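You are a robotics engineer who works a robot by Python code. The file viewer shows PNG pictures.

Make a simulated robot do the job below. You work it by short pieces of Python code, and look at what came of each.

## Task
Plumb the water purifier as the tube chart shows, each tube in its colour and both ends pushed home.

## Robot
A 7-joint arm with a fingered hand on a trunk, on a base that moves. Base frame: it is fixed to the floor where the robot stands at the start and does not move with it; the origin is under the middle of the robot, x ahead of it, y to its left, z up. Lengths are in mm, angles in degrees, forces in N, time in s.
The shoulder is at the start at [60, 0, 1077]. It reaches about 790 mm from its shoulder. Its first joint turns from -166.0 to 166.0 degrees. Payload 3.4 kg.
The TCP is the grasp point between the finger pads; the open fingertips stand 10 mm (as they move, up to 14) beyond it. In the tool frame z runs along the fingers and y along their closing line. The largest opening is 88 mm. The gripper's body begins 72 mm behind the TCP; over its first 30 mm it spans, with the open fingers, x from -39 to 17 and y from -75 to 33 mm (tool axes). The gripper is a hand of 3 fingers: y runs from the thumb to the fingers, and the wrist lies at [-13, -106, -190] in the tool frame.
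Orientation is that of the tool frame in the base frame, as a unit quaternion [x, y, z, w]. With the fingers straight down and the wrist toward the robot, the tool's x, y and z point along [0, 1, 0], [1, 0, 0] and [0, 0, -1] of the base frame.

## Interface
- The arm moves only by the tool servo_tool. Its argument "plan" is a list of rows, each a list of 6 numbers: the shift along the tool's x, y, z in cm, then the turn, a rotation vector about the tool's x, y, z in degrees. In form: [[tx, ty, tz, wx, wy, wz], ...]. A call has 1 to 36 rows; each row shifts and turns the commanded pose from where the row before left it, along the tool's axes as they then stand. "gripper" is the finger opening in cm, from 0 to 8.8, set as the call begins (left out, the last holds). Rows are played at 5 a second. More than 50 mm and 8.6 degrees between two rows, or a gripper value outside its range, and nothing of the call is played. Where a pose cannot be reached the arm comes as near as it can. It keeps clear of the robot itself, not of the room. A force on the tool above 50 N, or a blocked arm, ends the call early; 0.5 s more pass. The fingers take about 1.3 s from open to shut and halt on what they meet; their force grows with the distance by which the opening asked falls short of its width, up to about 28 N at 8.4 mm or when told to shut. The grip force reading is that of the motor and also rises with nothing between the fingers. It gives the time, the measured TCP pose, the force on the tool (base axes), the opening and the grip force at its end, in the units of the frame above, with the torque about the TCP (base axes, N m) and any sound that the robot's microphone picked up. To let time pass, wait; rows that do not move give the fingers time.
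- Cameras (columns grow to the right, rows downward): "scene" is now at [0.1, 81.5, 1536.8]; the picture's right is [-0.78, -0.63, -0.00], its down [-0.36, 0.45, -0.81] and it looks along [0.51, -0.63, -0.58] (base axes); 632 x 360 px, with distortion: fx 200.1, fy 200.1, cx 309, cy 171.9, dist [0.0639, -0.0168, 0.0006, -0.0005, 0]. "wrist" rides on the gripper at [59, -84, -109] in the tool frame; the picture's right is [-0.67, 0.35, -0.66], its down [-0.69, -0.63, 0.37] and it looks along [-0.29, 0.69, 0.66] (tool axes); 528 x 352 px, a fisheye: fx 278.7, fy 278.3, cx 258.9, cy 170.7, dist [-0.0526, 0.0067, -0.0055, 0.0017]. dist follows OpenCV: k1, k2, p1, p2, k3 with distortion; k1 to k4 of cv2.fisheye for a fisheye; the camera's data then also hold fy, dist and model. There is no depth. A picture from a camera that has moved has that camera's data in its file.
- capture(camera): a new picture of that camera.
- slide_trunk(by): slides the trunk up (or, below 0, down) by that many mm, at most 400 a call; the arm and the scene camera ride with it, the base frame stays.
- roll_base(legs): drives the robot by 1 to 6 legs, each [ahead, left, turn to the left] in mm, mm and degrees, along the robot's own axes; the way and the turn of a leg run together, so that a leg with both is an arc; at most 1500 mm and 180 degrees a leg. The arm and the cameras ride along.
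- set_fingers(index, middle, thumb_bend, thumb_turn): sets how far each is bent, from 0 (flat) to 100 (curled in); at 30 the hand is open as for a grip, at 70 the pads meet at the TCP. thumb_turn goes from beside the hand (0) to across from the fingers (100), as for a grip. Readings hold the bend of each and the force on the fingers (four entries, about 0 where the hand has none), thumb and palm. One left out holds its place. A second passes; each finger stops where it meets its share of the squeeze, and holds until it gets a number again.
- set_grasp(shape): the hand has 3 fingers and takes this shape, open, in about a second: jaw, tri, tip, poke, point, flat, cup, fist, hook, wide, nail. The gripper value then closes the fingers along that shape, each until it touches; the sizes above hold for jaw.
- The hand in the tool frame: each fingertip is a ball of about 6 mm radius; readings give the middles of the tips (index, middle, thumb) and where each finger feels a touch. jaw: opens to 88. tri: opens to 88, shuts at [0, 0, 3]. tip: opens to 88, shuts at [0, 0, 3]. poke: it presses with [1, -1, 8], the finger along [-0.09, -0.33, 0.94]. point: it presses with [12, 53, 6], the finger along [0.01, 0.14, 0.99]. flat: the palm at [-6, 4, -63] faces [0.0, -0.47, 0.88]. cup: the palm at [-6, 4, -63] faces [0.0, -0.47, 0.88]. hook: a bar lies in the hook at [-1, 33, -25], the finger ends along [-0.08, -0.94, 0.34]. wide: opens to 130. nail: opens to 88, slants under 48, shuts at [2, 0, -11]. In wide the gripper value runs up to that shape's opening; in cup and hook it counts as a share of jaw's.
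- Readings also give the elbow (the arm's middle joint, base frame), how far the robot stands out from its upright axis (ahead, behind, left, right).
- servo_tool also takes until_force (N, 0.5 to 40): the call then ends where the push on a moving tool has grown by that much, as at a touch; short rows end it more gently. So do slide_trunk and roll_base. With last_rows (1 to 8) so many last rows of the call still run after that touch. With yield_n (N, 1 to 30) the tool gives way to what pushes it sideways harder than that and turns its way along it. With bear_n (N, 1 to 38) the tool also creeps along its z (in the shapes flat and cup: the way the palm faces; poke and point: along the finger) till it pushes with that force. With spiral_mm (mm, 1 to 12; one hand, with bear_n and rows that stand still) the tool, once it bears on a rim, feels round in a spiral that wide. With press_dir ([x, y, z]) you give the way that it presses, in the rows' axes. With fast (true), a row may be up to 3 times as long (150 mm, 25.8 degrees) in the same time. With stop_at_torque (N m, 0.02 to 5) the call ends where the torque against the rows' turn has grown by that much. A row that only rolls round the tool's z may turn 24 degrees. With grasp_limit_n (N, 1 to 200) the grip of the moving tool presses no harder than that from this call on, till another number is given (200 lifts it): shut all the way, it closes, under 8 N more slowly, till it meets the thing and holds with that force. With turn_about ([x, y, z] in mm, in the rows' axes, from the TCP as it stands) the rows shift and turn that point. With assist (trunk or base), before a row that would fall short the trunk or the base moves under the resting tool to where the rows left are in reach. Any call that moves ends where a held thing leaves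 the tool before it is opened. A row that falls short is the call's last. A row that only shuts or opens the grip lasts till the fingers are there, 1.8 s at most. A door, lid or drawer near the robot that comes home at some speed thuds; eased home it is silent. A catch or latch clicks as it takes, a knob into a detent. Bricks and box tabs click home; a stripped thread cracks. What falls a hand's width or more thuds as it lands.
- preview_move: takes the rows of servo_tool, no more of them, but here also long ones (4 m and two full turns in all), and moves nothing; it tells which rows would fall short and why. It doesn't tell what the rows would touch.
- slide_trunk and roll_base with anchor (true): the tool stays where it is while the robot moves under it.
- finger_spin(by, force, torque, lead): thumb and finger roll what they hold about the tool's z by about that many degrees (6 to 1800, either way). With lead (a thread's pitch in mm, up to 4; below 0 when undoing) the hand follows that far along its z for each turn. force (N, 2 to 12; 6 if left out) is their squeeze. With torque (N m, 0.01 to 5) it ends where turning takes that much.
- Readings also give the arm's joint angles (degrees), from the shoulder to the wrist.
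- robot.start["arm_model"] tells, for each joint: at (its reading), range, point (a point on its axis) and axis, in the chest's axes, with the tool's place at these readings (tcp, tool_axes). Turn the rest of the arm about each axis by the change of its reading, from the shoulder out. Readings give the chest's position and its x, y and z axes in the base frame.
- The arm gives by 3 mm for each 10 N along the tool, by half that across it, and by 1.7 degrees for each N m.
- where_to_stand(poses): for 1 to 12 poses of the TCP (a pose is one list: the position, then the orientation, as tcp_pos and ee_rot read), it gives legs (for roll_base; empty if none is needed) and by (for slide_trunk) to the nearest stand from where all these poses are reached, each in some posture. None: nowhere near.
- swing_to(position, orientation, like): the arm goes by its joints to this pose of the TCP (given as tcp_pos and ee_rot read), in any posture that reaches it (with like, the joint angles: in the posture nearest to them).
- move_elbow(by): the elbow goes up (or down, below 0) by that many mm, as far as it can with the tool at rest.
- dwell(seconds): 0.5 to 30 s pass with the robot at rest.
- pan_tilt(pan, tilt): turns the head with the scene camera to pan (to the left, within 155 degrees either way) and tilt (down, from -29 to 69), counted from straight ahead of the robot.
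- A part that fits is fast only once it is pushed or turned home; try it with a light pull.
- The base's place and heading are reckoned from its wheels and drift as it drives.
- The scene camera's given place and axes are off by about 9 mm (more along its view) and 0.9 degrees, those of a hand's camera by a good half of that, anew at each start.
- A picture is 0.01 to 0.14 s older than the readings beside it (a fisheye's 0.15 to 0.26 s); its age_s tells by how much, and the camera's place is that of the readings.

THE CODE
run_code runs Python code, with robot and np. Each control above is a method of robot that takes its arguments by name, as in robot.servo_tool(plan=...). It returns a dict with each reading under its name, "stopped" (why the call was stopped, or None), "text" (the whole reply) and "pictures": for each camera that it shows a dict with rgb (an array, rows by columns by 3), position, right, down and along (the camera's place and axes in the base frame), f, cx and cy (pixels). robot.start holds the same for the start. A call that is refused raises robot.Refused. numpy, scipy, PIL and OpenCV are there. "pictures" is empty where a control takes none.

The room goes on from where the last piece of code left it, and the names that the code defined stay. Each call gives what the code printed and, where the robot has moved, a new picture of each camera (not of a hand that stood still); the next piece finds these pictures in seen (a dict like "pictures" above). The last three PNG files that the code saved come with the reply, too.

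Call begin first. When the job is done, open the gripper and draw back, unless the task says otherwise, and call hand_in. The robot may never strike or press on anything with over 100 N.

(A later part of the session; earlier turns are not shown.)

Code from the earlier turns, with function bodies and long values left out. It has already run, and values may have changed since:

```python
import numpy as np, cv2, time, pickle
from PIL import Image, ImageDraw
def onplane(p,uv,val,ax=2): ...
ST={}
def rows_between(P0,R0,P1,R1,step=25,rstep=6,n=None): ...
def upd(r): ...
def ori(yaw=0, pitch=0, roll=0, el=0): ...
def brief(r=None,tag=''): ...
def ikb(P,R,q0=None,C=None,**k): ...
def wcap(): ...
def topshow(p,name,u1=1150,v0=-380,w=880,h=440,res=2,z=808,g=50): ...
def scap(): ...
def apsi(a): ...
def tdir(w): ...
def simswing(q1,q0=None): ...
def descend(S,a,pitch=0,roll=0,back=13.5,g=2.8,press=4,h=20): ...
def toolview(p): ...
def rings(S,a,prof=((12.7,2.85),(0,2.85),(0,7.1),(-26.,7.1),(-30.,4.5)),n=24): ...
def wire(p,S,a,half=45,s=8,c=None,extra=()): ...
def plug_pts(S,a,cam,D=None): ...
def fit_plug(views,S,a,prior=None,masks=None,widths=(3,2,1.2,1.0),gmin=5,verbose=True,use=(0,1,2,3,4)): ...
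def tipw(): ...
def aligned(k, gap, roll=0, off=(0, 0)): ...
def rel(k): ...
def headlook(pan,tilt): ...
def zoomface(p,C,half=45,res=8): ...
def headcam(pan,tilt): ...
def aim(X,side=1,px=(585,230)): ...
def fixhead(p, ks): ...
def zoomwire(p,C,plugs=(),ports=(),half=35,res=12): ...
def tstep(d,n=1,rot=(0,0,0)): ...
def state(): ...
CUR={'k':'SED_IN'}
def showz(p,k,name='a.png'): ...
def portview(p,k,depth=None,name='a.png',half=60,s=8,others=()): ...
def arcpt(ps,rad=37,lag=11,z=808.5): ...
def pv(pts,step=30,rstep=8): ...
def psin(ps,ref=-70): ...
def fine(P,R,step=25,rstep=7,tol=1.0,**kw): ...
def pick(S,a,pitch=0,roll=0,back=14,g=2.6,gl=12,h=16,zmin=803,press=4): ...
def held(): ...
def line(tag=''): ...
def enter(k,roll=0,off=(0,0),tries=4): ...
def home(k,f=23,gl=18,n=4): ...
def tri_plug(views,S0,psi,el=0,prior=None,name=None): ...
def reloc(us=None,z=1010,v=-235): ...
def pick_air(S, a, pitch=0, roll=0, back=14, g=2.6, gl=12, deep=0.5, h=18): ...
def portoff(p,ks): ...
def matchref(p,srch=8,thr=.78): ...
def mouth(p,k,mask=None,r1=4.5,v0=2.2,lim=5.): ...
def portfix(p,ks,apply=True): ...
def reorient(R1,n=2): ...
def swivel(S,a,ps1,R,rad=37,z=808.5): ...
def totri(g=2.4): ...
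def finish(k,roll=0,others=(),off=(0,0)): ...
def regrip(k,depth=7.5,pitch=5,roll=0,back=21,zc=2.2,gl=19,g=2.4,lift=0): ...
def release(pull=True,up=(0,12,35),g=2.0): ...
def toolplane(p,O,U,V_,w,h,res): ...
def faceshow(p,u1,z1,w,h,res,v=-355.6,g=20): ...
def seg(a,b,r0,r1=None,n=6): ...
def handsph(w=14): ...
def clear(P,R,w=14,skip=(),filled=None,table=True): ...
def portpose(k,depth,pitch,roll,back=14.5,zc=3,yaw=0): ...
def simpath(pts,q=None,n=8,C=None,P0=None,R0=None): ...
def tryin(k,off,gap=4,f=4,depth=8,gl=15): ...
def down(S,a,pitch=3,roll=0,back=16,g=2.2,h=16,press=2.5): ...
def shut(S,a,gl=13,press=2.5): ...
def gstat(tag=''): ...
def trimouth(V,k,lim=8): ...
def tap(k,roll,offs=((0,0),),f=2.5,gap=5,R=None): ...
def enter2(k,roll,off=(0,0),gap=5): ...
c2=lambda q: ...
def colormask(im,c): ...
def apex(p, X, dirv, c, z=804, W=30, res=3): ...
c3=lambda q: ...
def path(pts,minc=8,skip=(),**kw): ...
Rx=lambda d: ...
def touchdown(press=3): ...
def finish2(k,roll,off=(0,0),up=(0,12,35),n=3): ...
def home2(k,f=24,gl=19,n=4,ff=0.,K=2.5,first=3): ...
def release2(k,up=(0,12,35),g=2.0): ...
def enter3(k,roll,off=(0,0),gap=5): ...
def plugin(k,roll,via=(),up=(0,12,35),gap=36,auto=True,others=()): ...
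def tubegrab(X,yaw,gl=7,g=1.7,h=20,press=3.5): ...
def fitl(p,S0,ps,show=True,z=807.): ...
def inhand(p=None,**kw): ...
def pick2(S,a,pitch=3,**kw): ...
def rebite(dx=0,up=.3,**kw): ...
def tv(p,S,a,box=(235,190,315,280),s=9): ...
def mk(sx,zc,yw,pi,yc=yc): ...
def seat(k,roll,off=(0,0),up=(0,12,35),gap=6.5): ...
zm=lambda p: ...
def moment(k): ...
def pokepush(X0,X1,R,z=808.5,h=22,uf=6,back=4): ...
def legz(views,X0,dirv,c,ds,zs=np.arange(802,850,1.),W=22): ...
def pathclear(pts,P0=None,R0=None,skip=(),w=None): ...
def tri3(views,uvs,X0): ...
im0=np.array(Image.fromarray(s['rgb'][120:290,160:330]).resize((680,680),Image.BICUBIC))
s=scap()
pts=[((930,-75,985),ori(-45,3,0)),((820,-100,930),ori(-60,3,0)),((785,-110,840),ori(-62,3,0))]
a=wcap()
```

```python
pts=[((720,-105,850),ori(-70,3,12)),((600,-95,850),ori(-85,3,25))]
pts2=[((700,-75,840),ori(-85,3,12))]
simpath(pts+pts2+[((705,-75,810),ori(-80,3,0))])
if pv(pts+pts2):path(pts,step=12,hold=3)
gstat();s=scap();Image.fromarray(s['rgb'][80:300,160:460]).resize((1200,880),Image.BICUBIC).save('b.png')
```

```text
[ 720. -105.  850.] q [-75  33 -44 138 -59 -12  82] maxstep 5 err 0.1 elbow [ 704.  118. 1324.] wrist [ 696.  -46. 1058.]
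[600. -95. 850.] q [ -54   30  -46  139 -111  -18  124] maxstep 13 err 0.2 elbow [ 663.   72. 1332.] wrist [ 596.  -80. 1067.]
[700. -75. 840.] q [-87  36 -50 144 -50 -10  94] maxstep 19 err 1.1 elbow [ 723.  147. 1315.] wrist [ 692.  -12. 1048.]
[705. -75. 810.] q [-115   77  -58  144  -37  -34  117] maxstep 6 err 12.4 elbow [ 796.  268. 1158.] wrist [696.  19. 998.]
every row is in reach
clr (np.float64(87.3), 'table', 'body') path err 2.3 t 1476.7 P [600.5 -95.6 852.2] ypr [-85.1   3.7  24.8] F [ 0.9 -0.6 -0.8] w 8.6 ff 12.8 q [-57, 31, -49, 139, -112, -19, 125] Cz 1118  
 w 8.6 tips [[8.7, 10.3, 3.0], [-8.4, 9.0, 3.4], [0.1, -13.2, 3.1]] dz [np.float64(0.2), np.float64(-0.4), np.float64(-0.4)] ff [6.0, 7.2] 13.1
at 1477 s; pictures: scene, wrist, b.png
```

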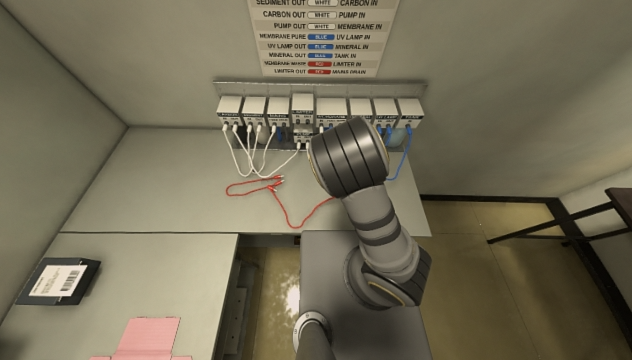

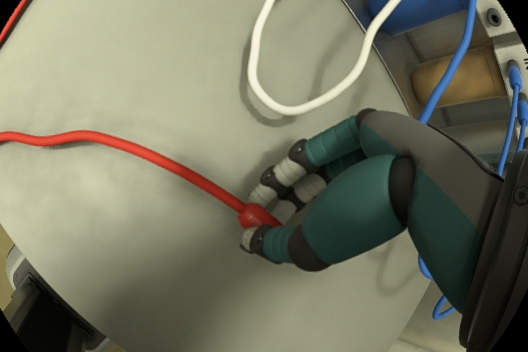

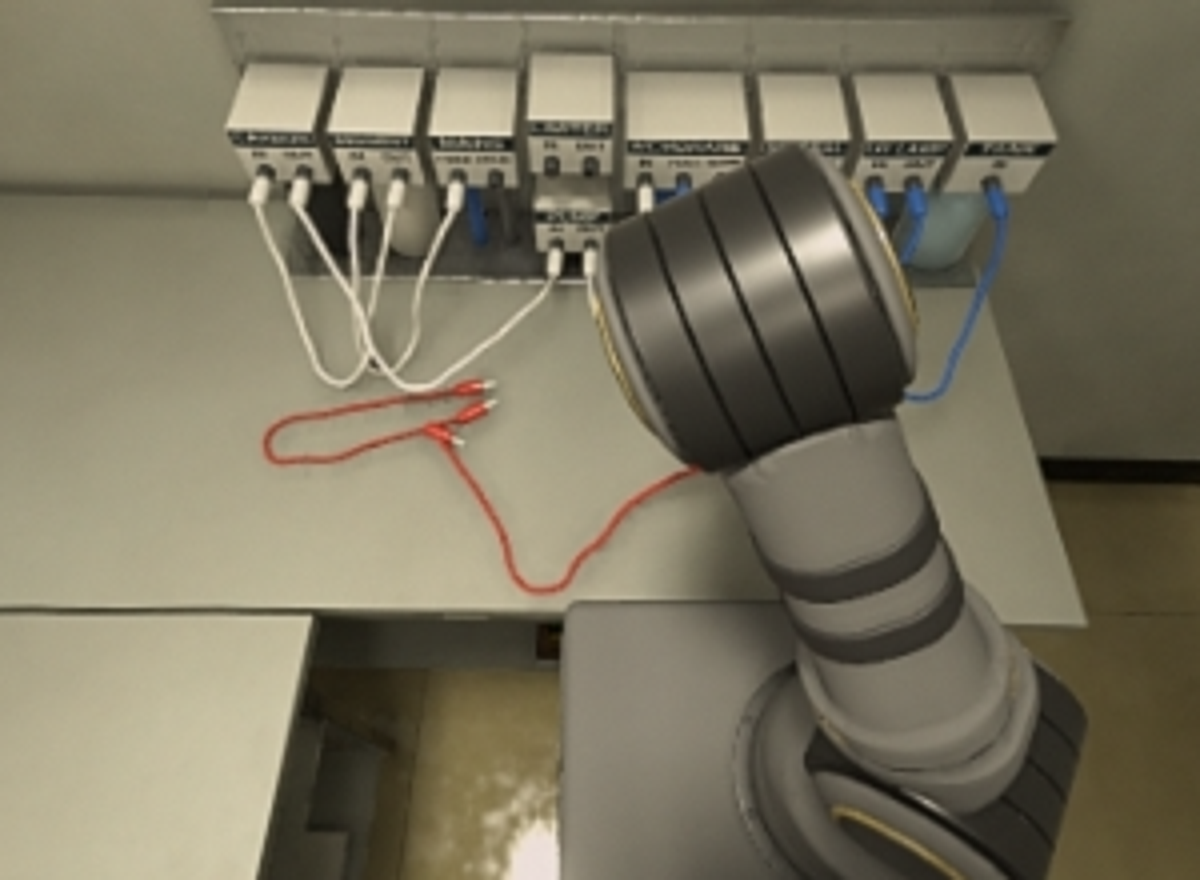

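```python
pts=[((680,-100,920),ori(-75,8,15)),((770,-120,1040),ori(-60,20,15)),((780,-130,1165),ori(-55,25,15))]
pts2=[((700,-130,1175),ori(-55,25,15)),((630,-140,1165),ori(-55,25,15))]
pts3=[((660,-130,1110),ori(-58,22,15)),((715,-110,1000),ori(-62,15,12)),((760,-95,880),ori(-68,5,5)),((775,-90,830),ori(-70,0,0))]
simpath(pts+pts2+pts3)
```

```text
[ 680. -100.  920.] q [-105   27  -79  142 -132  -18  150] maxstep 7 err 0.0 elbow [ 680.  180. 1348.] wrist [ 680.  -45. 1131.]
[ 770. -120. 1040.] q [-124   41  -96  120 -147  -45  157] maxstep 6 err 0.0 elbow [ 709.  247. 1317.] wrist [ 789.  -46. 1244.]
[ 780. -130. 1165.] q [-126   39 -108  102 -156  -63  153] maxstep 3 err 0.0 elbow [ 695.  246. 1328.] wrist [ 804.  -44. 1364.]
[ 700. -130. 1175.] q [-135   37 -124  112 -158  -61  143] maxstep 2 err 0.2 elbow [ 669.  261. 1338.] wrist [ 724.  -44. 1374.]
[ 630. -140. 1165.] q [-137   35 -135  119 -158  -56  132] maxstep 1 err 0.1 elbow [ 654.  258. 1347.] wrist [ 654.  -54. 1364.]
[ 660. -130. 1110.] q [-137   36 -126  125 -155  -50  140] maxstep 1 err 0.1 elbow [ 663.  259. 1342.] wrist [ 681.  -51. 1312.]
[ 715. -110. 1000.] q [-131   32 -103  136 -145  -30  153] maxstep 4 err 0.0 elbow [ 672.  241. 1343.] wrist [ 717.  -36. 1205.]
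[760. -95. 880.] q [ -72   21  -31  140 -134    9  156] maxstep 16 err 0.2 elbow [ 664.  127. 1351.] wrist [ 730.  -11. 1079.]
[775. -90. 830.] q [ -39   32    4  140 -146   31  169] maxstep 5 err 0.1 elbow [ 663.   53. 1322.] wrist [ 727.    5. 1020.]
at 1477 s; pictures: none, as the robot has not moved
```

```python
for dC in ((0,150),(100,150)):
    q=ST['q'].copy()
    for s_ in np.linspace(0,1,8)[1:]:
        C=ST['C']+np.array([dC[0],dC[1],0])*s_;q,e=ikb(ST['P'],ST['R'],q,C)
    print(dC,q.round(),e)
    simpath(pts+pts2+pts3+[((790,-130,810),ori(-65,3,0)),((790,-130,900),ori(-40,3,0)),((780,-150,990),ori(-5,3,0))],q=q,C=C)
```

```text
(0, 150) [ -45.   54.  -50.  103. -119.  -39.  139.] 0.0061442539271509495
[ 680. -100.  920.] q [ -64   44  -57  108 -125  -32  142] maxstep 2 err 0.0 elbow [ 717.   70. 1292.] wrist [ 680. -195. 1131.]
[ 770. -120. 1040.] q [ -78   46  -69   88 -143  -49  149] maxstep 3 err 0.0 elbow [ 738.  109. 1291.] wrist [ 789. -196. 1244.]
[ 780. -130. 1165.] q [ -74   42  -74   68 -149  -66  147] maxstep 3 err 0.0 elbow [ 720.  101. 1306.] wrist [ 804. -194. 1364.]
[ 700. -130. 1175.] q [ -76   33  -79   80 -152  -61  138] maxstep 2 err 0.2 elbow [ 690.  113. 1333.] wrist [ 724. -194. 1374.]
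[ 630. -140. 1165.] q [ -72   28  -79   86 -152  -57  129] maxstep 1 err 0.1 elbow [ 666.  107. 1344.] wrist [ 654. -204. 1364.]
[ 660. -130. 1110.] q [ -75   32  -77   93 -149  -51  134] maxstep 1 err 0.1 elbow [ 685.  110. 1335.] wrist [ 681. -202. 1312.]
[ 715. -110. 1000.] q [ -75   38  -66  104 -137  -36  140] maxstep 2 err 0.0 elbow [ 712.  107. 1315.] wrist [ 717. -186. 1205.]
[760. -95. 880.] q [ -56   40  -34  110 -107  -10  123] maxstep 7 err 0.1 elbow [ 701.   58. 1299.] wrist [ 730. -161. 1079.]
[775. -90. 830.] q [  -9   45   20  112 -133   19  130] maxstep 17 err 0.2 elbow [ 601.  -25. 1279.] wrist [ 727. -145. 1020.]
[ 790. -130.  810.] q [ -16   53   12   99 -129   13  122] maxstep 2 err 0.2 elbow [ 627.  -38. 1250.] wrist [ 743. -185. 1000.]
[ 790. -130.  900.] q [  -7   40   16  100 -141  -10  111] maxstep 3 err 0.0 elbow [ 590.  -12. 1297.] wrist [ 707. -214. 1090.]
[ 780. -150.  990.] q [   1   42   20   77 -153  -50   93] maxstep 5 err 0.0 elbow [ 567.  -21. 1290.] wrist [ 674. -294. 1180.]
(100, 150) [ -30.   54.  -49.  102. -117.  -40.  123.] 0.009528672531106744
[ 680. -100.  920.] q [ -49   38  -54  113 -120  -30  121] maxstep 3 err 0.0 elbow [ 670.   43. 1311.] wrist [ 580. -195. 1131.]
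[ 770. -120. 1040.] q [ -74   36  -72  101 -143  -42  134] maxstep 4 err 0.0 elbow [ 701.  106. 1323.] wrist [ 688. -196. 1244.]
[ 780. -130. 1165.] q [ -77   32  -81   84 -152  -59  135] maxstep 3 err 0.0 elbow [ 686.  116. 1336.] wrist [ 704. -194. 1364.]
[ 700. -130. 1175.] q [ -74   25  -84   89 -154  -57  125] maxstep 1 err 0.2 elbow [ 653.  116. 1353.] wrist [ 624. -194. 1374.]
[ 630. -140. 1165.] q [ -61   22  -78   90 -151  -55  115] maxstep 2 err 0.1 elbow [ 631.   98. 1356.] wrist [ 554. -204. 1364.]
[ 660. -130. 1110.] q [ -66   25  -78   99 -149  -48  120] maxstep 1 err 0.1 elbow [ 647.  101. 1351.] wrist [ 581. -202. 1312.]
[ 715. -110. 1000.] q [ -64   29  -66  112 -135  -32  122] maxstep 2 err 0.0 elbow [ 667.   92. 1339.] wrist [ 617. -186. 1205.]
[760. -95. 880.] q [-37  33 -28 119 -79 -13  77] maxstep 15 err 0.1 elbow [ 645.   37. 1320.] wrist [ 630. -161. 1079.]
[775. -90. 830.] q [-45  46 -35 121 -44 -28  57] maxstep 7 err 0.1 elbow [ 691.   20. 1277.] wrist [ 627. -145. 1020.]
[ 790. -130.  810.] q [-41  54 -32 108 -49 -26  59] maxstep 2 err 0.1 elbow [ 694.   -2. 1248.] wrist [ 643. -185. 1000.]
[ 790. -130.  900.] q [-36  40 -34 107 -89 -39  68] maxstep 5 err 0.0 elbow [ 652.   14. 1299.] wrist [ 607. -214. 1090.]
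[ 780. -150.  990.] q [ -27   43  -37   83 -113  -72   65] maxstep 5 err 0.0 elbow [ 627.   -6. 1291.] wrist [ 574. -294. 1180.]
at 1477 s; pictures: none, as the robot has not moved
```

```python
path([((620,-85,865),ori(-82,5,22))],step=12,hold=1)
r=upd(robot.roll_base(legs=[[-150,100,0]],anchor=True));brief(r);print(ST['C']);gstat()
if held() and not r['stopped'] and pv(pts+pts2):path(pts,step=12,hold=3)
gstat();s=headlook(0,52);Image.fromarray(s['rgb'][60:280,160:460]).resize((1200,880),Image.BICUBIC).save('b.png')
```

```text
clr (np.float64(94.5), 'table', 'body') path err 2.5 t 1478.1 P [617.7 -85.4 865.9] ypr [-82.2   4.8  22. ] F [-0.2 -0.  -0.9] w 8.9 ff 13.4 q [-66, 25, -52, 144, -114, -14, 128] Cz 1118  
 t 1482.3 P [617.9 -85.7 865.2] ypr [-82.3   4.6  21.9] F [ 1.   1.5 -0.1] w 9.2 ff 12.6 q [-34, 48, -48, 108, -117, -35, 120] Cz 1117  
[ 645.37  391.22 1116.92]
 w 9.2 tips [[7.5, 8.9, 3.2], [-8.4, 9.0, 3.4], [-0.7, -13.4, 1.2]] dz [np.float64(-0.4), np.float64(-0.3), np.float64(1.9)] ff [6.5, 6.8] 13.2
every row is in reach
clr (99,) path err 2.6 t 1489.5 P [ 782.  -131.1 1163.8] ypr [-54.9  25.   15.3] F [ 0.5  1.2 -1.5] w 8.8 ff 13.8 q [-76, 39, -85, 82, -143, -62, 131] Cz 1118  
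 w 8.8 tips [[8.3, 9.0, 2.7], [-6.9, 9.1, 3.0], [1.3, -13.6, 2.0]] dz [np.float64(1.7), np.float64(-0.1), np.float64(0.6)] ff [5.2, 6.5] 11.8
at 1491 s; pictures: scene, wrist, b.png
```

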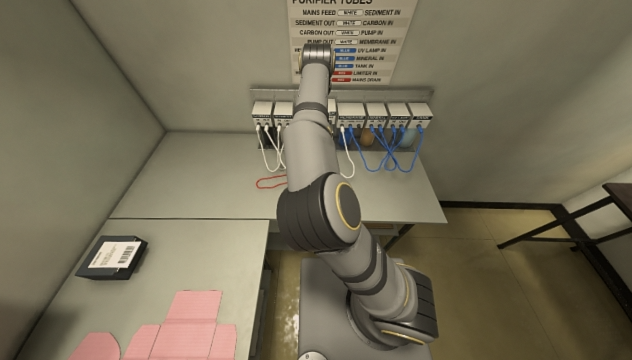

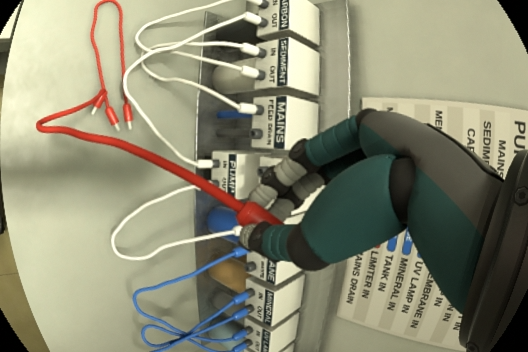

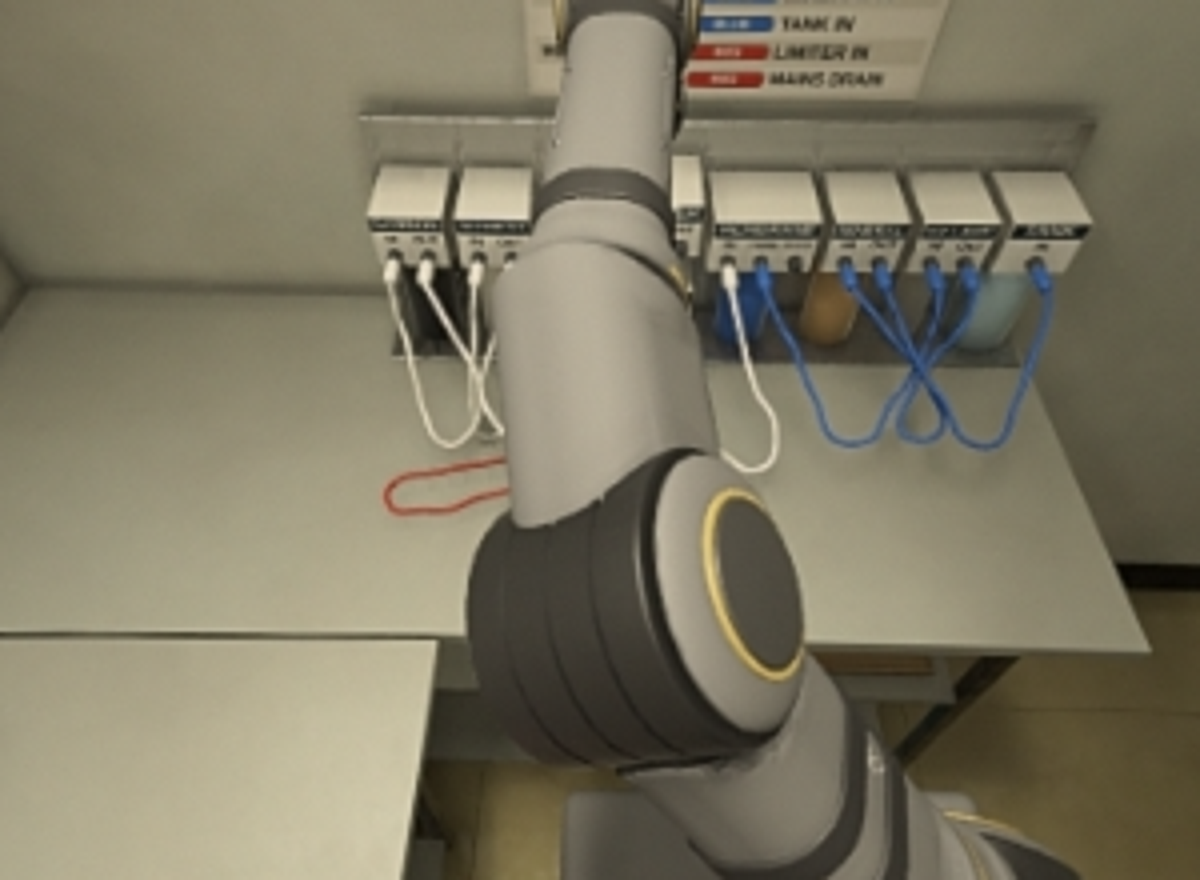

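```python
p1=[((800,-115,1230),ori(-55,20,10))]
if pv(p1):path(p1,step=10,hold=6)
gstat();a=wcap();Image.fromarray(a['rgb'][0:200,0:260]).resize((1040,800),Image.BICUBIC).save('b.png')
```

```text
every row is in reach
clr (99,) path err 1.0 t 1493.6 P [ 799.7 -114.3 1230.6] ypr [-55.   20.1   9.8] F [ 0.5  0.6 -0.6] w 7.9 ff 12.6 q [-79, 34, -90, 74, -142, -70, 136] Cz 1118  
 w 7.9 tips [[7.9, 9.7, 2.6], [-6.9, 9.1, 3.0], [1.0, -11.9, 2.7]] dz [np.float64(2.0), np.float64(0.5), np.float64(0.3)] ff [4.8, 7.5] 12.3
at 1494 s; pictures: scene, wrist, b.png
```

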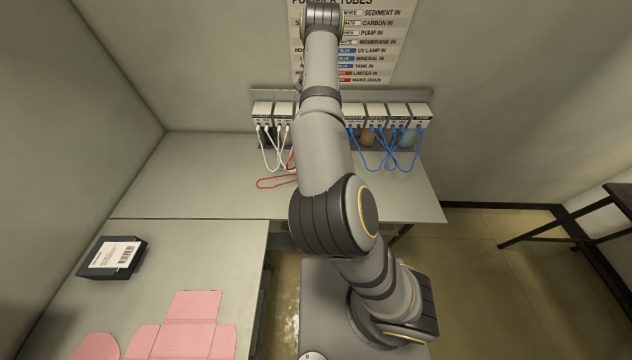

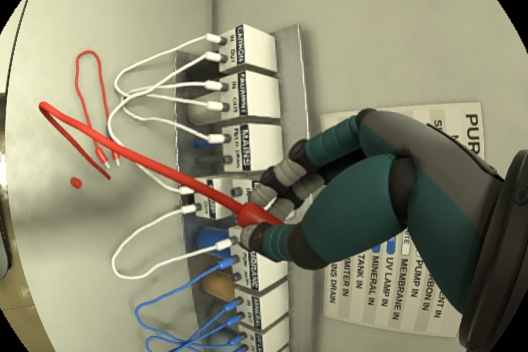

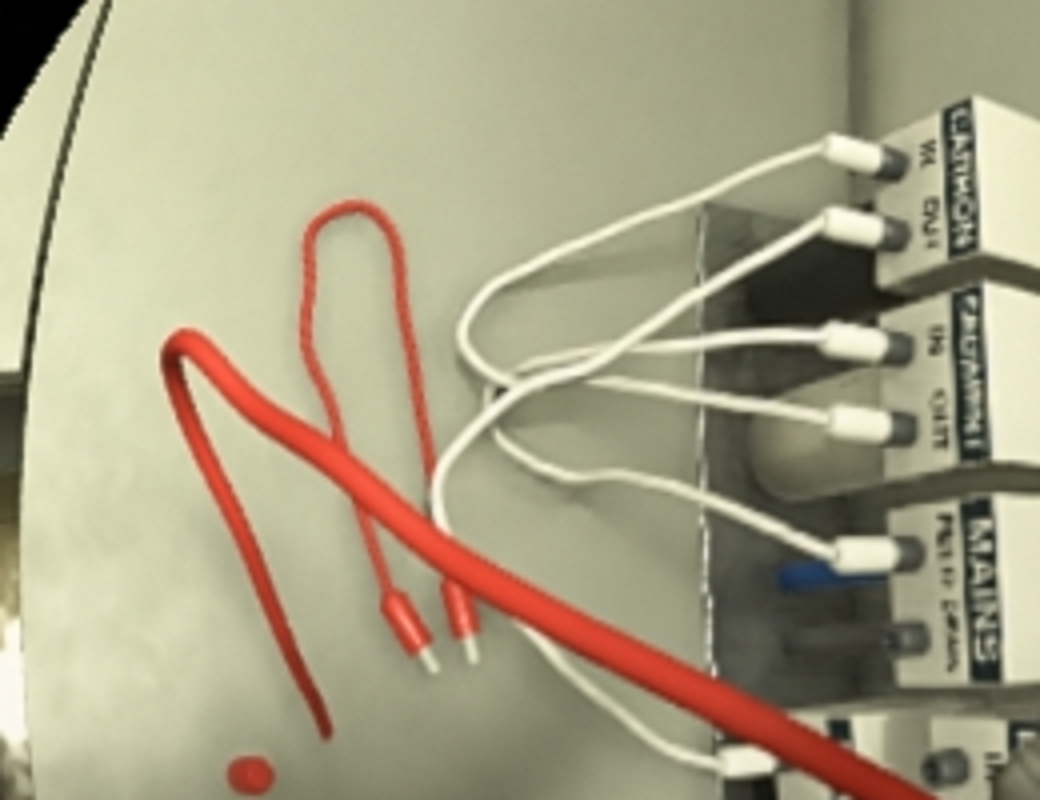

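```python
ims=[]
for i in range(4):
    r=upd(robot.dwell(seconds=1.3));print(r.get('heard'),r['force']);a=wcap();ims.append(np.array(Image.fromarray(a['rgb'][60:240,10:170]).resize((400,450),Image.BICUBIC)))
Image.fromarray(np.hstack(ims)).save('b.png')
```

```text
None [0.1, 0.1, -0.3]
None [0.4, -0.3, 0.2]
None [0.4, -0.5, -1.2]
None [-0.2, -0.4, -1.1]
at 1502 s; pictures: scene, wrist, b.png
```

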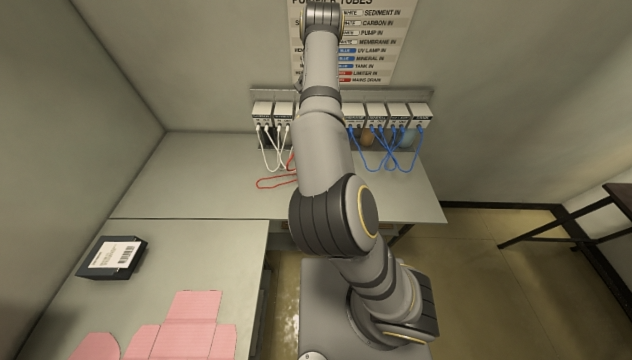

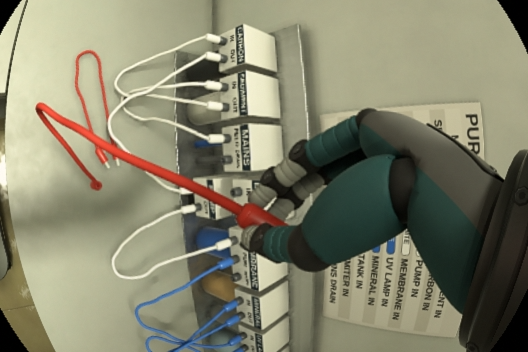

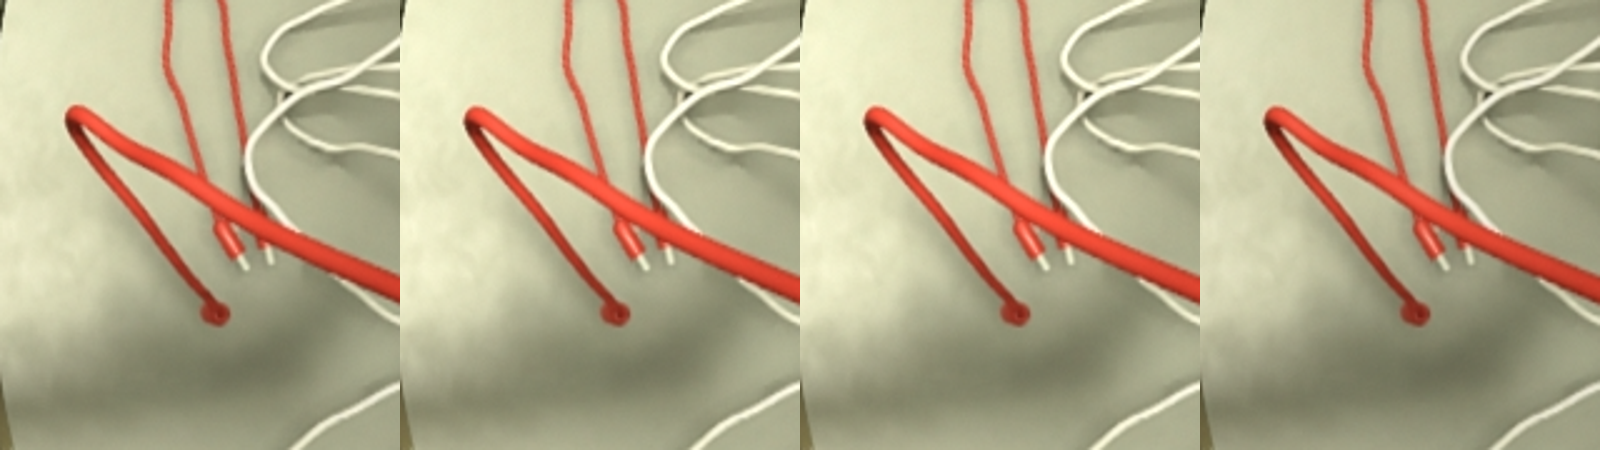

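```python
print(a['position'])
p1=[((690,-105,1240),ori(-60,22,10))]
if pv(p1):path(p1,step=8,hold=10)
gstat();upd(robot.dwell(seconds=2));a=wcap();s=scap();print(a['position'])
Image.fromarray(s['rgb'][60:280,200:440]).resize((960,880),Image.BICUBIC).save('b.png')
```

```text
[ 832.69   -7.9  1320.03]
every row is in reach
clr (99,) path err 1.8 t 1507.1 P [ 690.8 -104.  1241.2] ypr [-60.4  22.2  10.2] F [-0.1 -0.6 -0.6] w 8.1 ff 13.1 q [-80, 30, -102, 84, -143, -69, 125] Cz 1118  
 w 8.1 tips [[6.7, 9.9, 2.9], [-6.9, 9.1, 3.0], [-0.5, -12.6, 2.9]] dz [np.float64(1.3), np.float64(0.0), np.float64(0.2)] ff [4.2, 7.1] 11.4
[ 734.36    0.96 1327.62]
at 1509 s; pictures: scene, wrist, b.png
```

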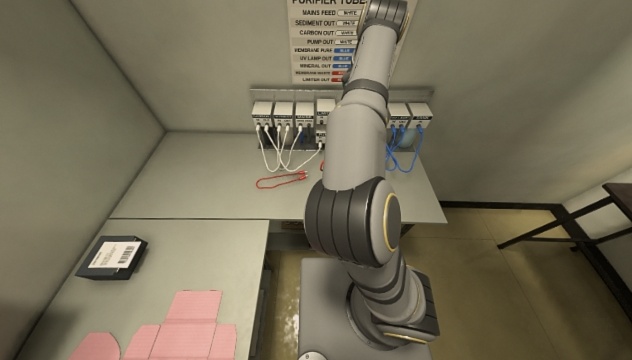

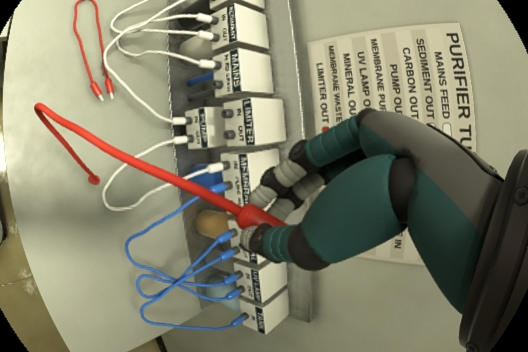

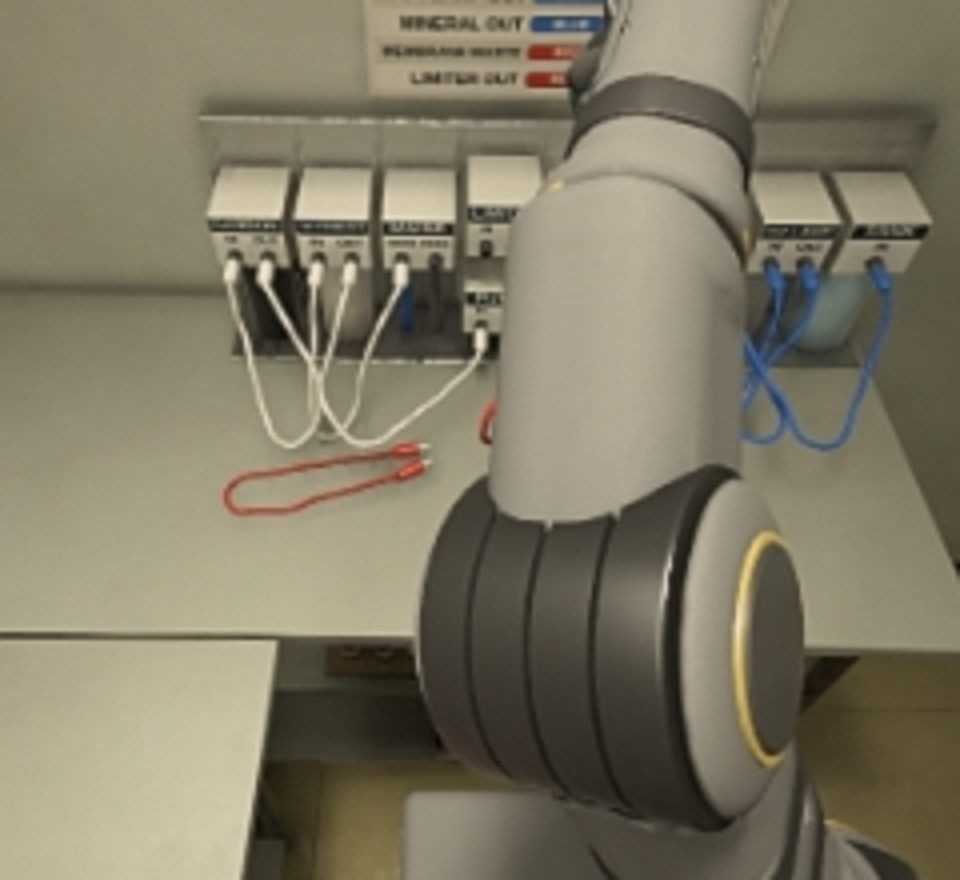

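```python
print(onplane(a,np.array([94,179.]),870,2))
p1=[((620,-95,1235),ori(-62,22,10)),((620,-92,1212),ori(-62,22,10)),((655,-90,1175),ori(-64,22,10)),((690,-88,1090),ori(-68,20,10))]
p2=[((720,-85,980),ori(-72,12,8)),((745,-80,880),ori(-76,3,4)),((760,-78,835),ori(-78,-3,0))]
simpath(p1+p2)
if pv(p1+p2):path(p1,step=8,hold=3)
Image.fromarray(wcap()['rgb']).save('a.png')
if held():path(p2,step=10,hold=3)
gstat();a=wcap();topshow(a,'b.png',u1=1000,v0=-240,w=360,h=280,res=3.2,z=806,g=20)
```

```text
[ 688.31 -127.8   870.  ]
[ 620.  -95. 1235.] q [ -79   25 -106   89 -144  -66  118] maxstep 1 err 0.1 elbow [ 745.  281. 1357.] wrist [ 638.   -3. 1431.]
[ 620.  -92. 1212.] q [ -83   26 -108   94 -143  -62  116] maxstep 1 err 0.0 elbow [ 750.  287. 1356.] wrist [ 638.    0. 1408.]
[ 655.  -90. 1175.] q [ -88   32 -108  101 -140  -57  120] maxstep 1 err 0.1 elbow [ 776.  296. 1345.] wrist [ 676.    1. 1371.]
[ 690.  -88. 1090.] q [ -88   37  -99  112 -134  -46  125] maxstep 2 err 0.0 elbow [ 800.  296. 1330.] wrist [ 712.   -1. 1288.]
[720. -85. 980.] q [ -77   36  -76  120 -118  -30  122] maxstep 4 err 0.0 elbow [ 797.  265. 1325.] wrist [ 721.   -2. 1181.]
[745. -80. 880.] q [-56  39 -49 124 -70 -21  85] maxstep 9 err 0.1 elbow [ 790.  211. 1305.] wrist [ 720.    9. 1077.]
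[760. -78. 835.] q [-57  52 -48 124 -45 -34  74] maxstep 4 err 0.0 elbow [ 822.  195. 1261.] wrist [ 716.   21. 1024.]
every row is in reach
clr (99,) path err 2.9 t 1516.1 P [ 689.8  -89.6 1087.6] ypr [-68.   20.1   9.6] F [-0.7 -0.1  0.1] w 8.1 ff 12.7 q [-88, 39, -99, 112, -131, -46, 123] Cz 1117  
clr (np.float64(86.3), 'table', 'body') path err 1.0 t 1522.9 P [760.2 -77.1 835.2] ypr [-78.   -3.3   0. ] F [-0.3  0.2 -0.6] w 7.1 ff 13.3 q [-58, 52, -48, 124, -46, -34, 75] Cz 1118  
 w 7.1 tips [[6.7, 9.9, 2.9], [-8.6, 8.9, 5.1], [-0.1, -11.6, 2.4]] dz [np.float64(1.6), np.float64(-2.5), np.float64(0.5)] ff [3.7, 6.7] 10.9
at 1523 s; pictures: scene, wrist, a.png, b.png
```

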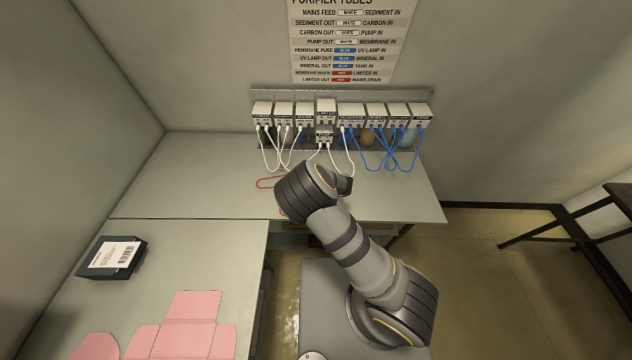

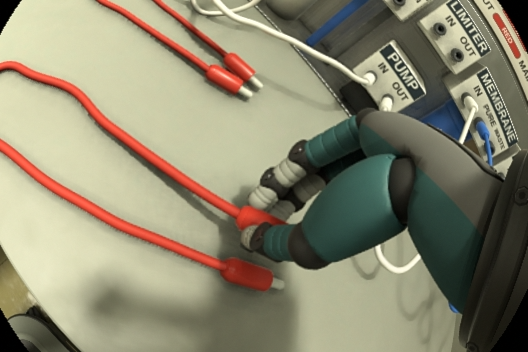

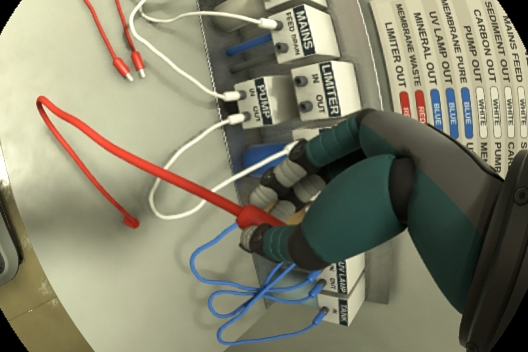

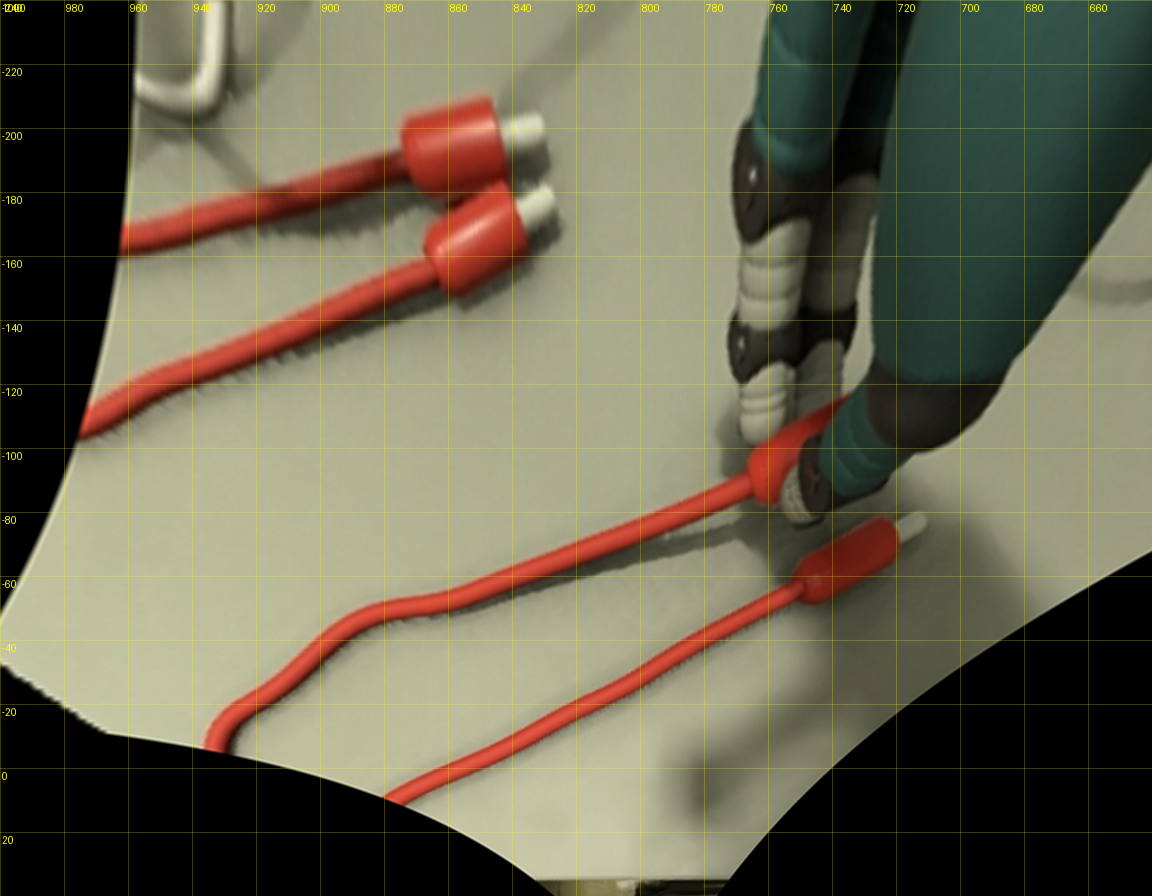

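```python
R=ori(-60,-3,0)
path([((780,-135,830),R)],step=8,hold=1)
r=upd(robot.servo_tool(plan=rows_between(ST['P'],ST['R'],np.array([780,-135,808.]),R,step=3),until_force=4));brief(r)
r=upd(robot.servo_tool(plan=[[0]*6]*3,gripper=2.1))
pts=[(ST['P']+[0,0,25],R),((775,-125,900),ori(-55,0,0)),((740,-80,1050),ori(-40,0,-10))]
if pv(pts):path(pts,step=15,hold=1)
r=upd(robot.roll_base(legs=[[150,0,0]]));brief(r);print(ST['C'])
L=reloc([((700,-235,1045),(-45,0,-20)),((790,-235,1050),(-40,0,-20))]);brief()
```

```text
clr (np.float64(81.3), 'table', 'body') path err 1.8 t 1526.3 P [ 779.9 -134.1  831.6] ypr [-60.   -2.9   0.4] F [-0.4  0.1  0. ] w 8.0 ff 12.3 q [-46, 58, -45, 106, -65, -42, 77] Cz 1115  
 t 1528.6 P [ 780.9 -135.6  814.8] ypr [-60.1  -3.1  -0.4] F [-0.6 -0.6  1.4] w 9.1 ff 13.5 q [-45, 62, -44, 104, -60, -43, 75] Cz 1117 stopped in row 8: the force on the tool changed by as much as was asked; the commanded pose now lies on the row's line, as far along as the tool got ["stopped in row 8: the force on the tool changed by as much as was asked; the commanded pose now lies on the row's line, as far along as the tool got"]
every row is in reach
clr (np.float64(74.0), 'table', 'body') path err 2.7 t 1534.7 P [ 739.   -81.3 1052.2] ypr [-39.9   0.1  -9.8] F [0.  0.3 0.3] w 23.2 ff 0.2 q [-61, 16, -72, 120, -104, -54, 76] Cz 1116  
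 t 1536.3 P [ 741.5 -229.5 1050.9] ypr [-39.9   0.1  -9.8] F [-0.1  0.2 -0.2] w 23.2 ff 0.0 q [-61, 16, -72, 120, -104, -54, 76] Cz 1117  
[ 650.7   243.35 1117.12]
locate [67, 43] z [ 1.91 -0.9  -0.02  0.17] sd [0.83 0.41 0.18 0.09] at tcp [ 3.36 -0.74 -0.02] med 0.17
C [ 652.64  242.87 1117.09]
 t 1538.5 P [ 794.2 -234.2 1048.3] ypr [-39.7   0.  -20. ] F [-0.1  0.6 -0.1] w 23.2 ff 0.0 q [-60, 15, -64, 124, -86, -51, 63] Cz 1117
at 1539 s; pictures: scene, wrist
```

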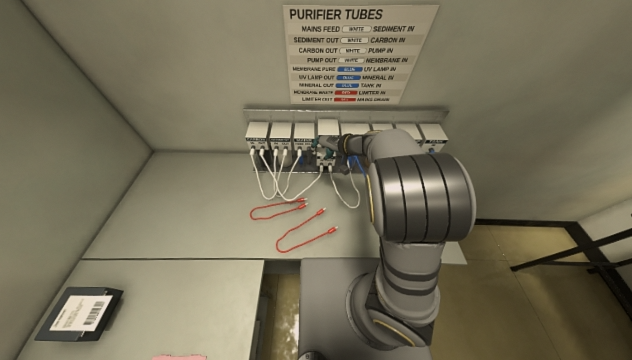

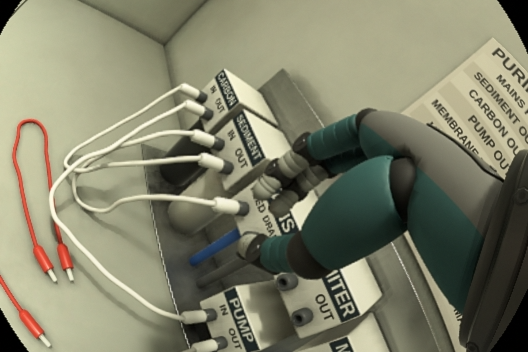

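```python
pts=[((780,-170,1010),ori(-50,0,-5)),((752,-160,855),ori(-60,0,0))]
simpath(pts+[((782,-135,810),ori(-58,3,0)),((780,-140,900),ori(-40,3,0)),((780,-200,1000),ori(-10,3,0)),aligned('LIM_IN',-16,0)])
if pv(pts):path(pts,step=18,hold=3)
a=wcap();topshow(a,'b.png',u1=860,v0=-220,w=200,h=180,res=5,z=807,g=20)
```

```text
[ 780. -170. 1010.] q [ -70   -7  -62  137 -122  -18   96] maxstep 8 err 0.1 elbow [ 631.  157. 1378.] wrist [ 692.  -85. 1190.]
[ 752. -160.  855.] q [-60  42 -52 139 -50 -44  53] maxstep 16 err 0.1 elbow [ 809.   67. 1296.] wrist [ 688.  -75. 1045.]
[ 782. -135.  810.] q [-66  52 -45 140 -31 -46  46] maxstep 2 err 0.2 elbow [ 849.   76. 1258.] wrist [ 723.  -47. 1000.]
[ 780. -140.  900.] q [-68  30 -61 141 -70 -44  49] maxstep 5 err 0.0 elbow [ 782.  103. 1333.] wrist [ 697.  -74. 1090.]
[ 780. -200. 1000.] q [ -57   31  -65  113 -107  -69   58] maxstep 7 err 0.0 elbow [ 763.   79. 1333.] wrist [ 675. -184. 1190.]
[ 775. -325.  982.] q [ -28   58  -51   67 -101  -87   62] maxstep 8 err 0.0 elbow [ 745.  -34. 1237.] wrist [ 669. -331. 1173.]
every row is in reach
clr (99,) path err 1.5 t 1542.8 P [ 752.  -161.4  855.2] ypr [-59.8  -0.1  -0.2] F [-0.3 -1.1  0.7] w 23.2 ff 0.1 q [-59, 41, -52, 139, -51, -44, 52] Cz 1117
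at 1543 s; pictures: scene, wrist, b.png
```

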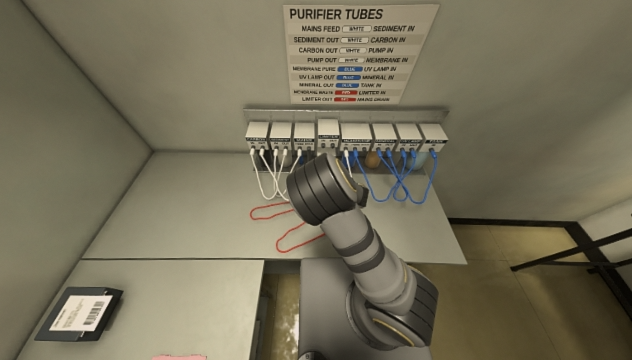

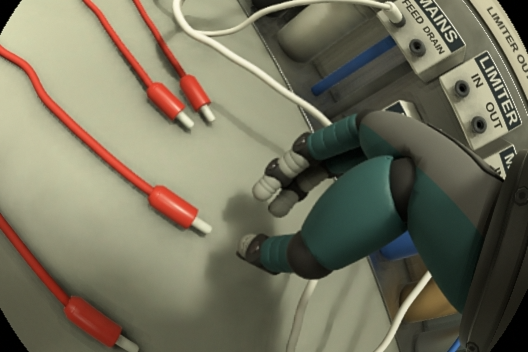

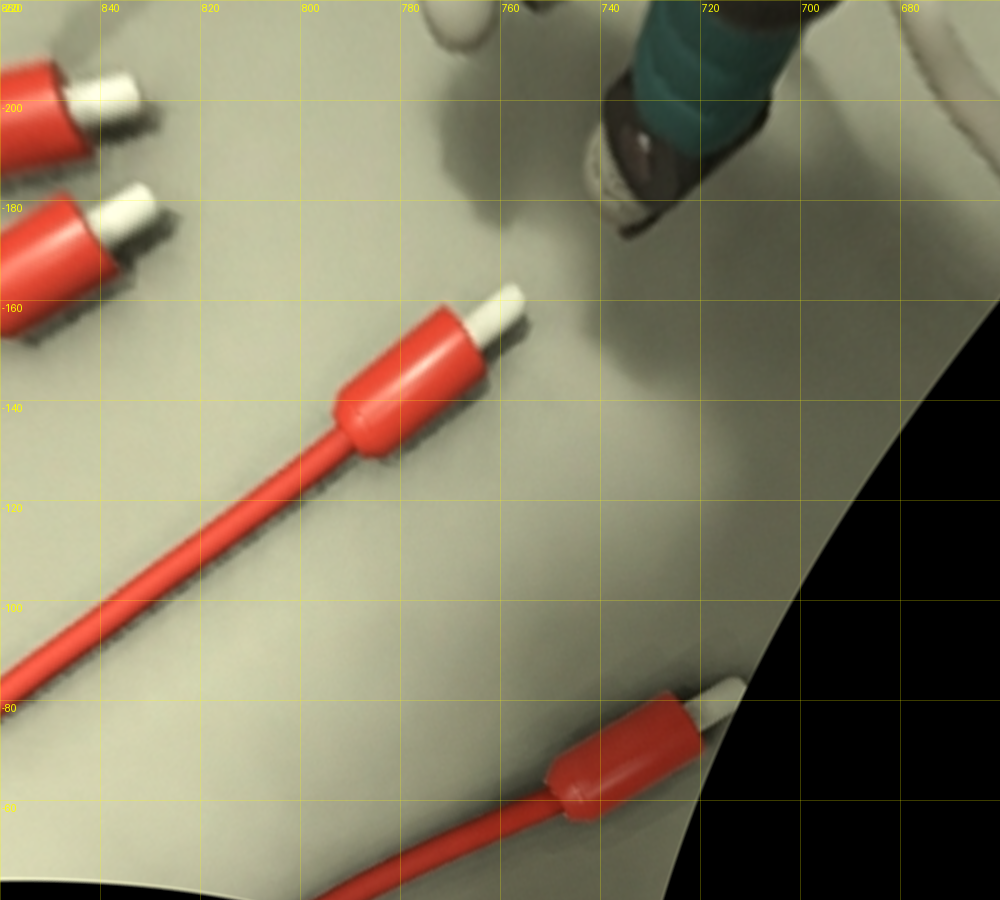

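```python
S,av=fitl(a,(767,-152),-54)
ok=np.linalg.norm(S[:2]-[767,-152])<2.5 and pick2(S,av,pitch=4,back=18.5);print(ok)
k='LIM_IN';CUR['k']=k
pts=[((780,-170,900),ori(-45,3,0)),((782,-230,985),ori(-25,3,0)),((782,-265,1000),ori(0,2,0))]
if ok and pv(pts):
    path(pts,step=12,hold=3);gstat()
    VV=[wcap()];inhand();portfix(VV[-1],[k,'LIM_OUT'],apply=False)
    for P,R in (((793,-280,995),ori(0,2,0)),aligned(k,36,0)):
        path([(P,R)],step=10,hold=3);VV.append(wcap());inhand();portfix(VV[-1],[k,'LIM_OUT'],apply=False)
    Image.fromarray(np.hstack([portview(v,k,None,name=None,half=70,s=4,others=('LIM_OUT',)) for v in VV])).save('a.png')
    s=scap();Image.fromarray(s['rgb'][80:300,180:480]).resize((1200,880),Image.BICUBIC).save('b.png')
```

```text
fit S [ 767.39 -151.9   806.99] a [-0.779, -0.627, 0.002] psi,el [-51.2   0.1] n [[20, 10, 6, 3, 0]] rms 0.70
touch z 809.3 [ 0.4 -0.6  2.1] [1.5, 0.0, 0.0, 0.0, 0.9, 0.1] [[10.6, 17.2, 10.8], None, [3.5, -20.1, 9.6]]
plug in tool [-18.6  -0.4   3.5]
shut t 1549.9 P [ 782.1 -140.4  810.1] ypr [-51.4   3.8  -0.3] F [-0.8  0.1  1.2] w 9.9 ff 12.6 q [-63, 52, -45, 138, -36, -49, 41] Cz 1117  
 w 9.9 tips [[7.5, 10.5, 3.6], [-7.3, 9.9, 2.8], [-0.2, -11.9, 2.1]] dz [np.float64(1.2), np.float64(0.4), np.float64(-0.3)] ff [7.6, 5.4] 11.7
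pred [-16.6  -1.9   4.2]
inhand S [-15.8  -0.9   2.6] zc 2.7 yaw -0.2 pitch -0.7 grid [  2.5  -2.  -16. ] sc 4.90 w 9.3 touch z [3.5, 2.4, 2.3]
   blend yaw 0.6 pitch 0.4 S [-15.8  -0.7   2.8]
 w 9.3 tips [[7.5, 10.5, 3.6], [-7.3, 9.9, 2.8], [-0.2, -11.9, 2.1]] dz [np.float64(-0.1), np.float64(-0.4), np.float64(0.2)] ff [6.0, 5.7] 11.7
True
every row is in reach
clr (61.8, 'LIM_IN', 'finger') path err 2.8 t 1556.1 P [ 779.8 -265.3 1001.7] ypr [-0.1  2.1 -0.2] F [0.  0.3 0.1] w 9.5 ff 12.8 q [-38, 43, -52, 88, -108, -81, 59] Cz 1117  
 w 9.5 tips [[7.5, 10.5, 3.6], [-8.4, 10.9, 3.4], [-0.2, -11.9, 2.1]] dz [np.float64(0.3), np.float64(-0.2), np.float64(-0.1)] ff [6.0, 5.9] 11.9
inhand S [-15.4  -0.6   1.6] zc 2.9 yaw 0.2 pitch -4.6 grid [  3.25  -4.   -16.  ] sc 5.98 w 9.5 touch z [3.9, 3.2, 2.0]
   blend yaw 2.3 pitch -1.7 S [-15.4  -0.    2.4]
portfix [('LIM_IN', 0.58, [2.0, -1.0])] -> [ 1.3  1.  -0. ]
clr (49.5, 'LIM_IN', 'finger') path err 1.4 t 1558.0 P [ 794.2 -279.3  995.1] ypr [-0.1  2.1 -0.2] F [-0.9  0.3  0.4] w 9.8 ff 13.1 q [-36, 47, -50, 83, -106, -81, 61] Cz 1117  
inhand S [-15.8  -0.5   1. ] zc 2.9 yaw 0.4 pitch -6.8 grid [  3.25  -4.   -16.  ] sc 6.05 w 9.8 touch z [4.6, 2.5, 1.5]
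   blend yaw 3.2 pitch -3.1 S [-15.8   0.3   2. ]
portfix [('LIM_IN', 0.67, [2.0, -1.5])] -> [ 1.2  1.4 -0. ]
clr (48.5, 'LIM_IN', 'finger') path err 0.6 t 1560.0 P [ 774.7 -275.6  983. ] ypr [-2.  -1.7  0.1] F [-0.2  0.6  0. ] w 9.8 ff 13.0 q [-33, 49, -50, 83, -107, -83, 63] Cz 1117  
inhand S [-15.8  -1.1   0.1] zc 2.5 yaw 0.1 pitch -8.6 grid [  2.5 -10.  -16. ] sc 6.00 w 9.8 touch z [3.5, 2.5, 2.3]
   blend yaw 3.1 pitch -4.6 S [-15.8  -0.2   1.2]
portfix [('LIM_OUT', 0.74, [2.2, -0.8])] -> [ 1.9  0.8 -0. ]
at 1561 s; pictures: scene, wrist, h.png, a.png, b.png
```

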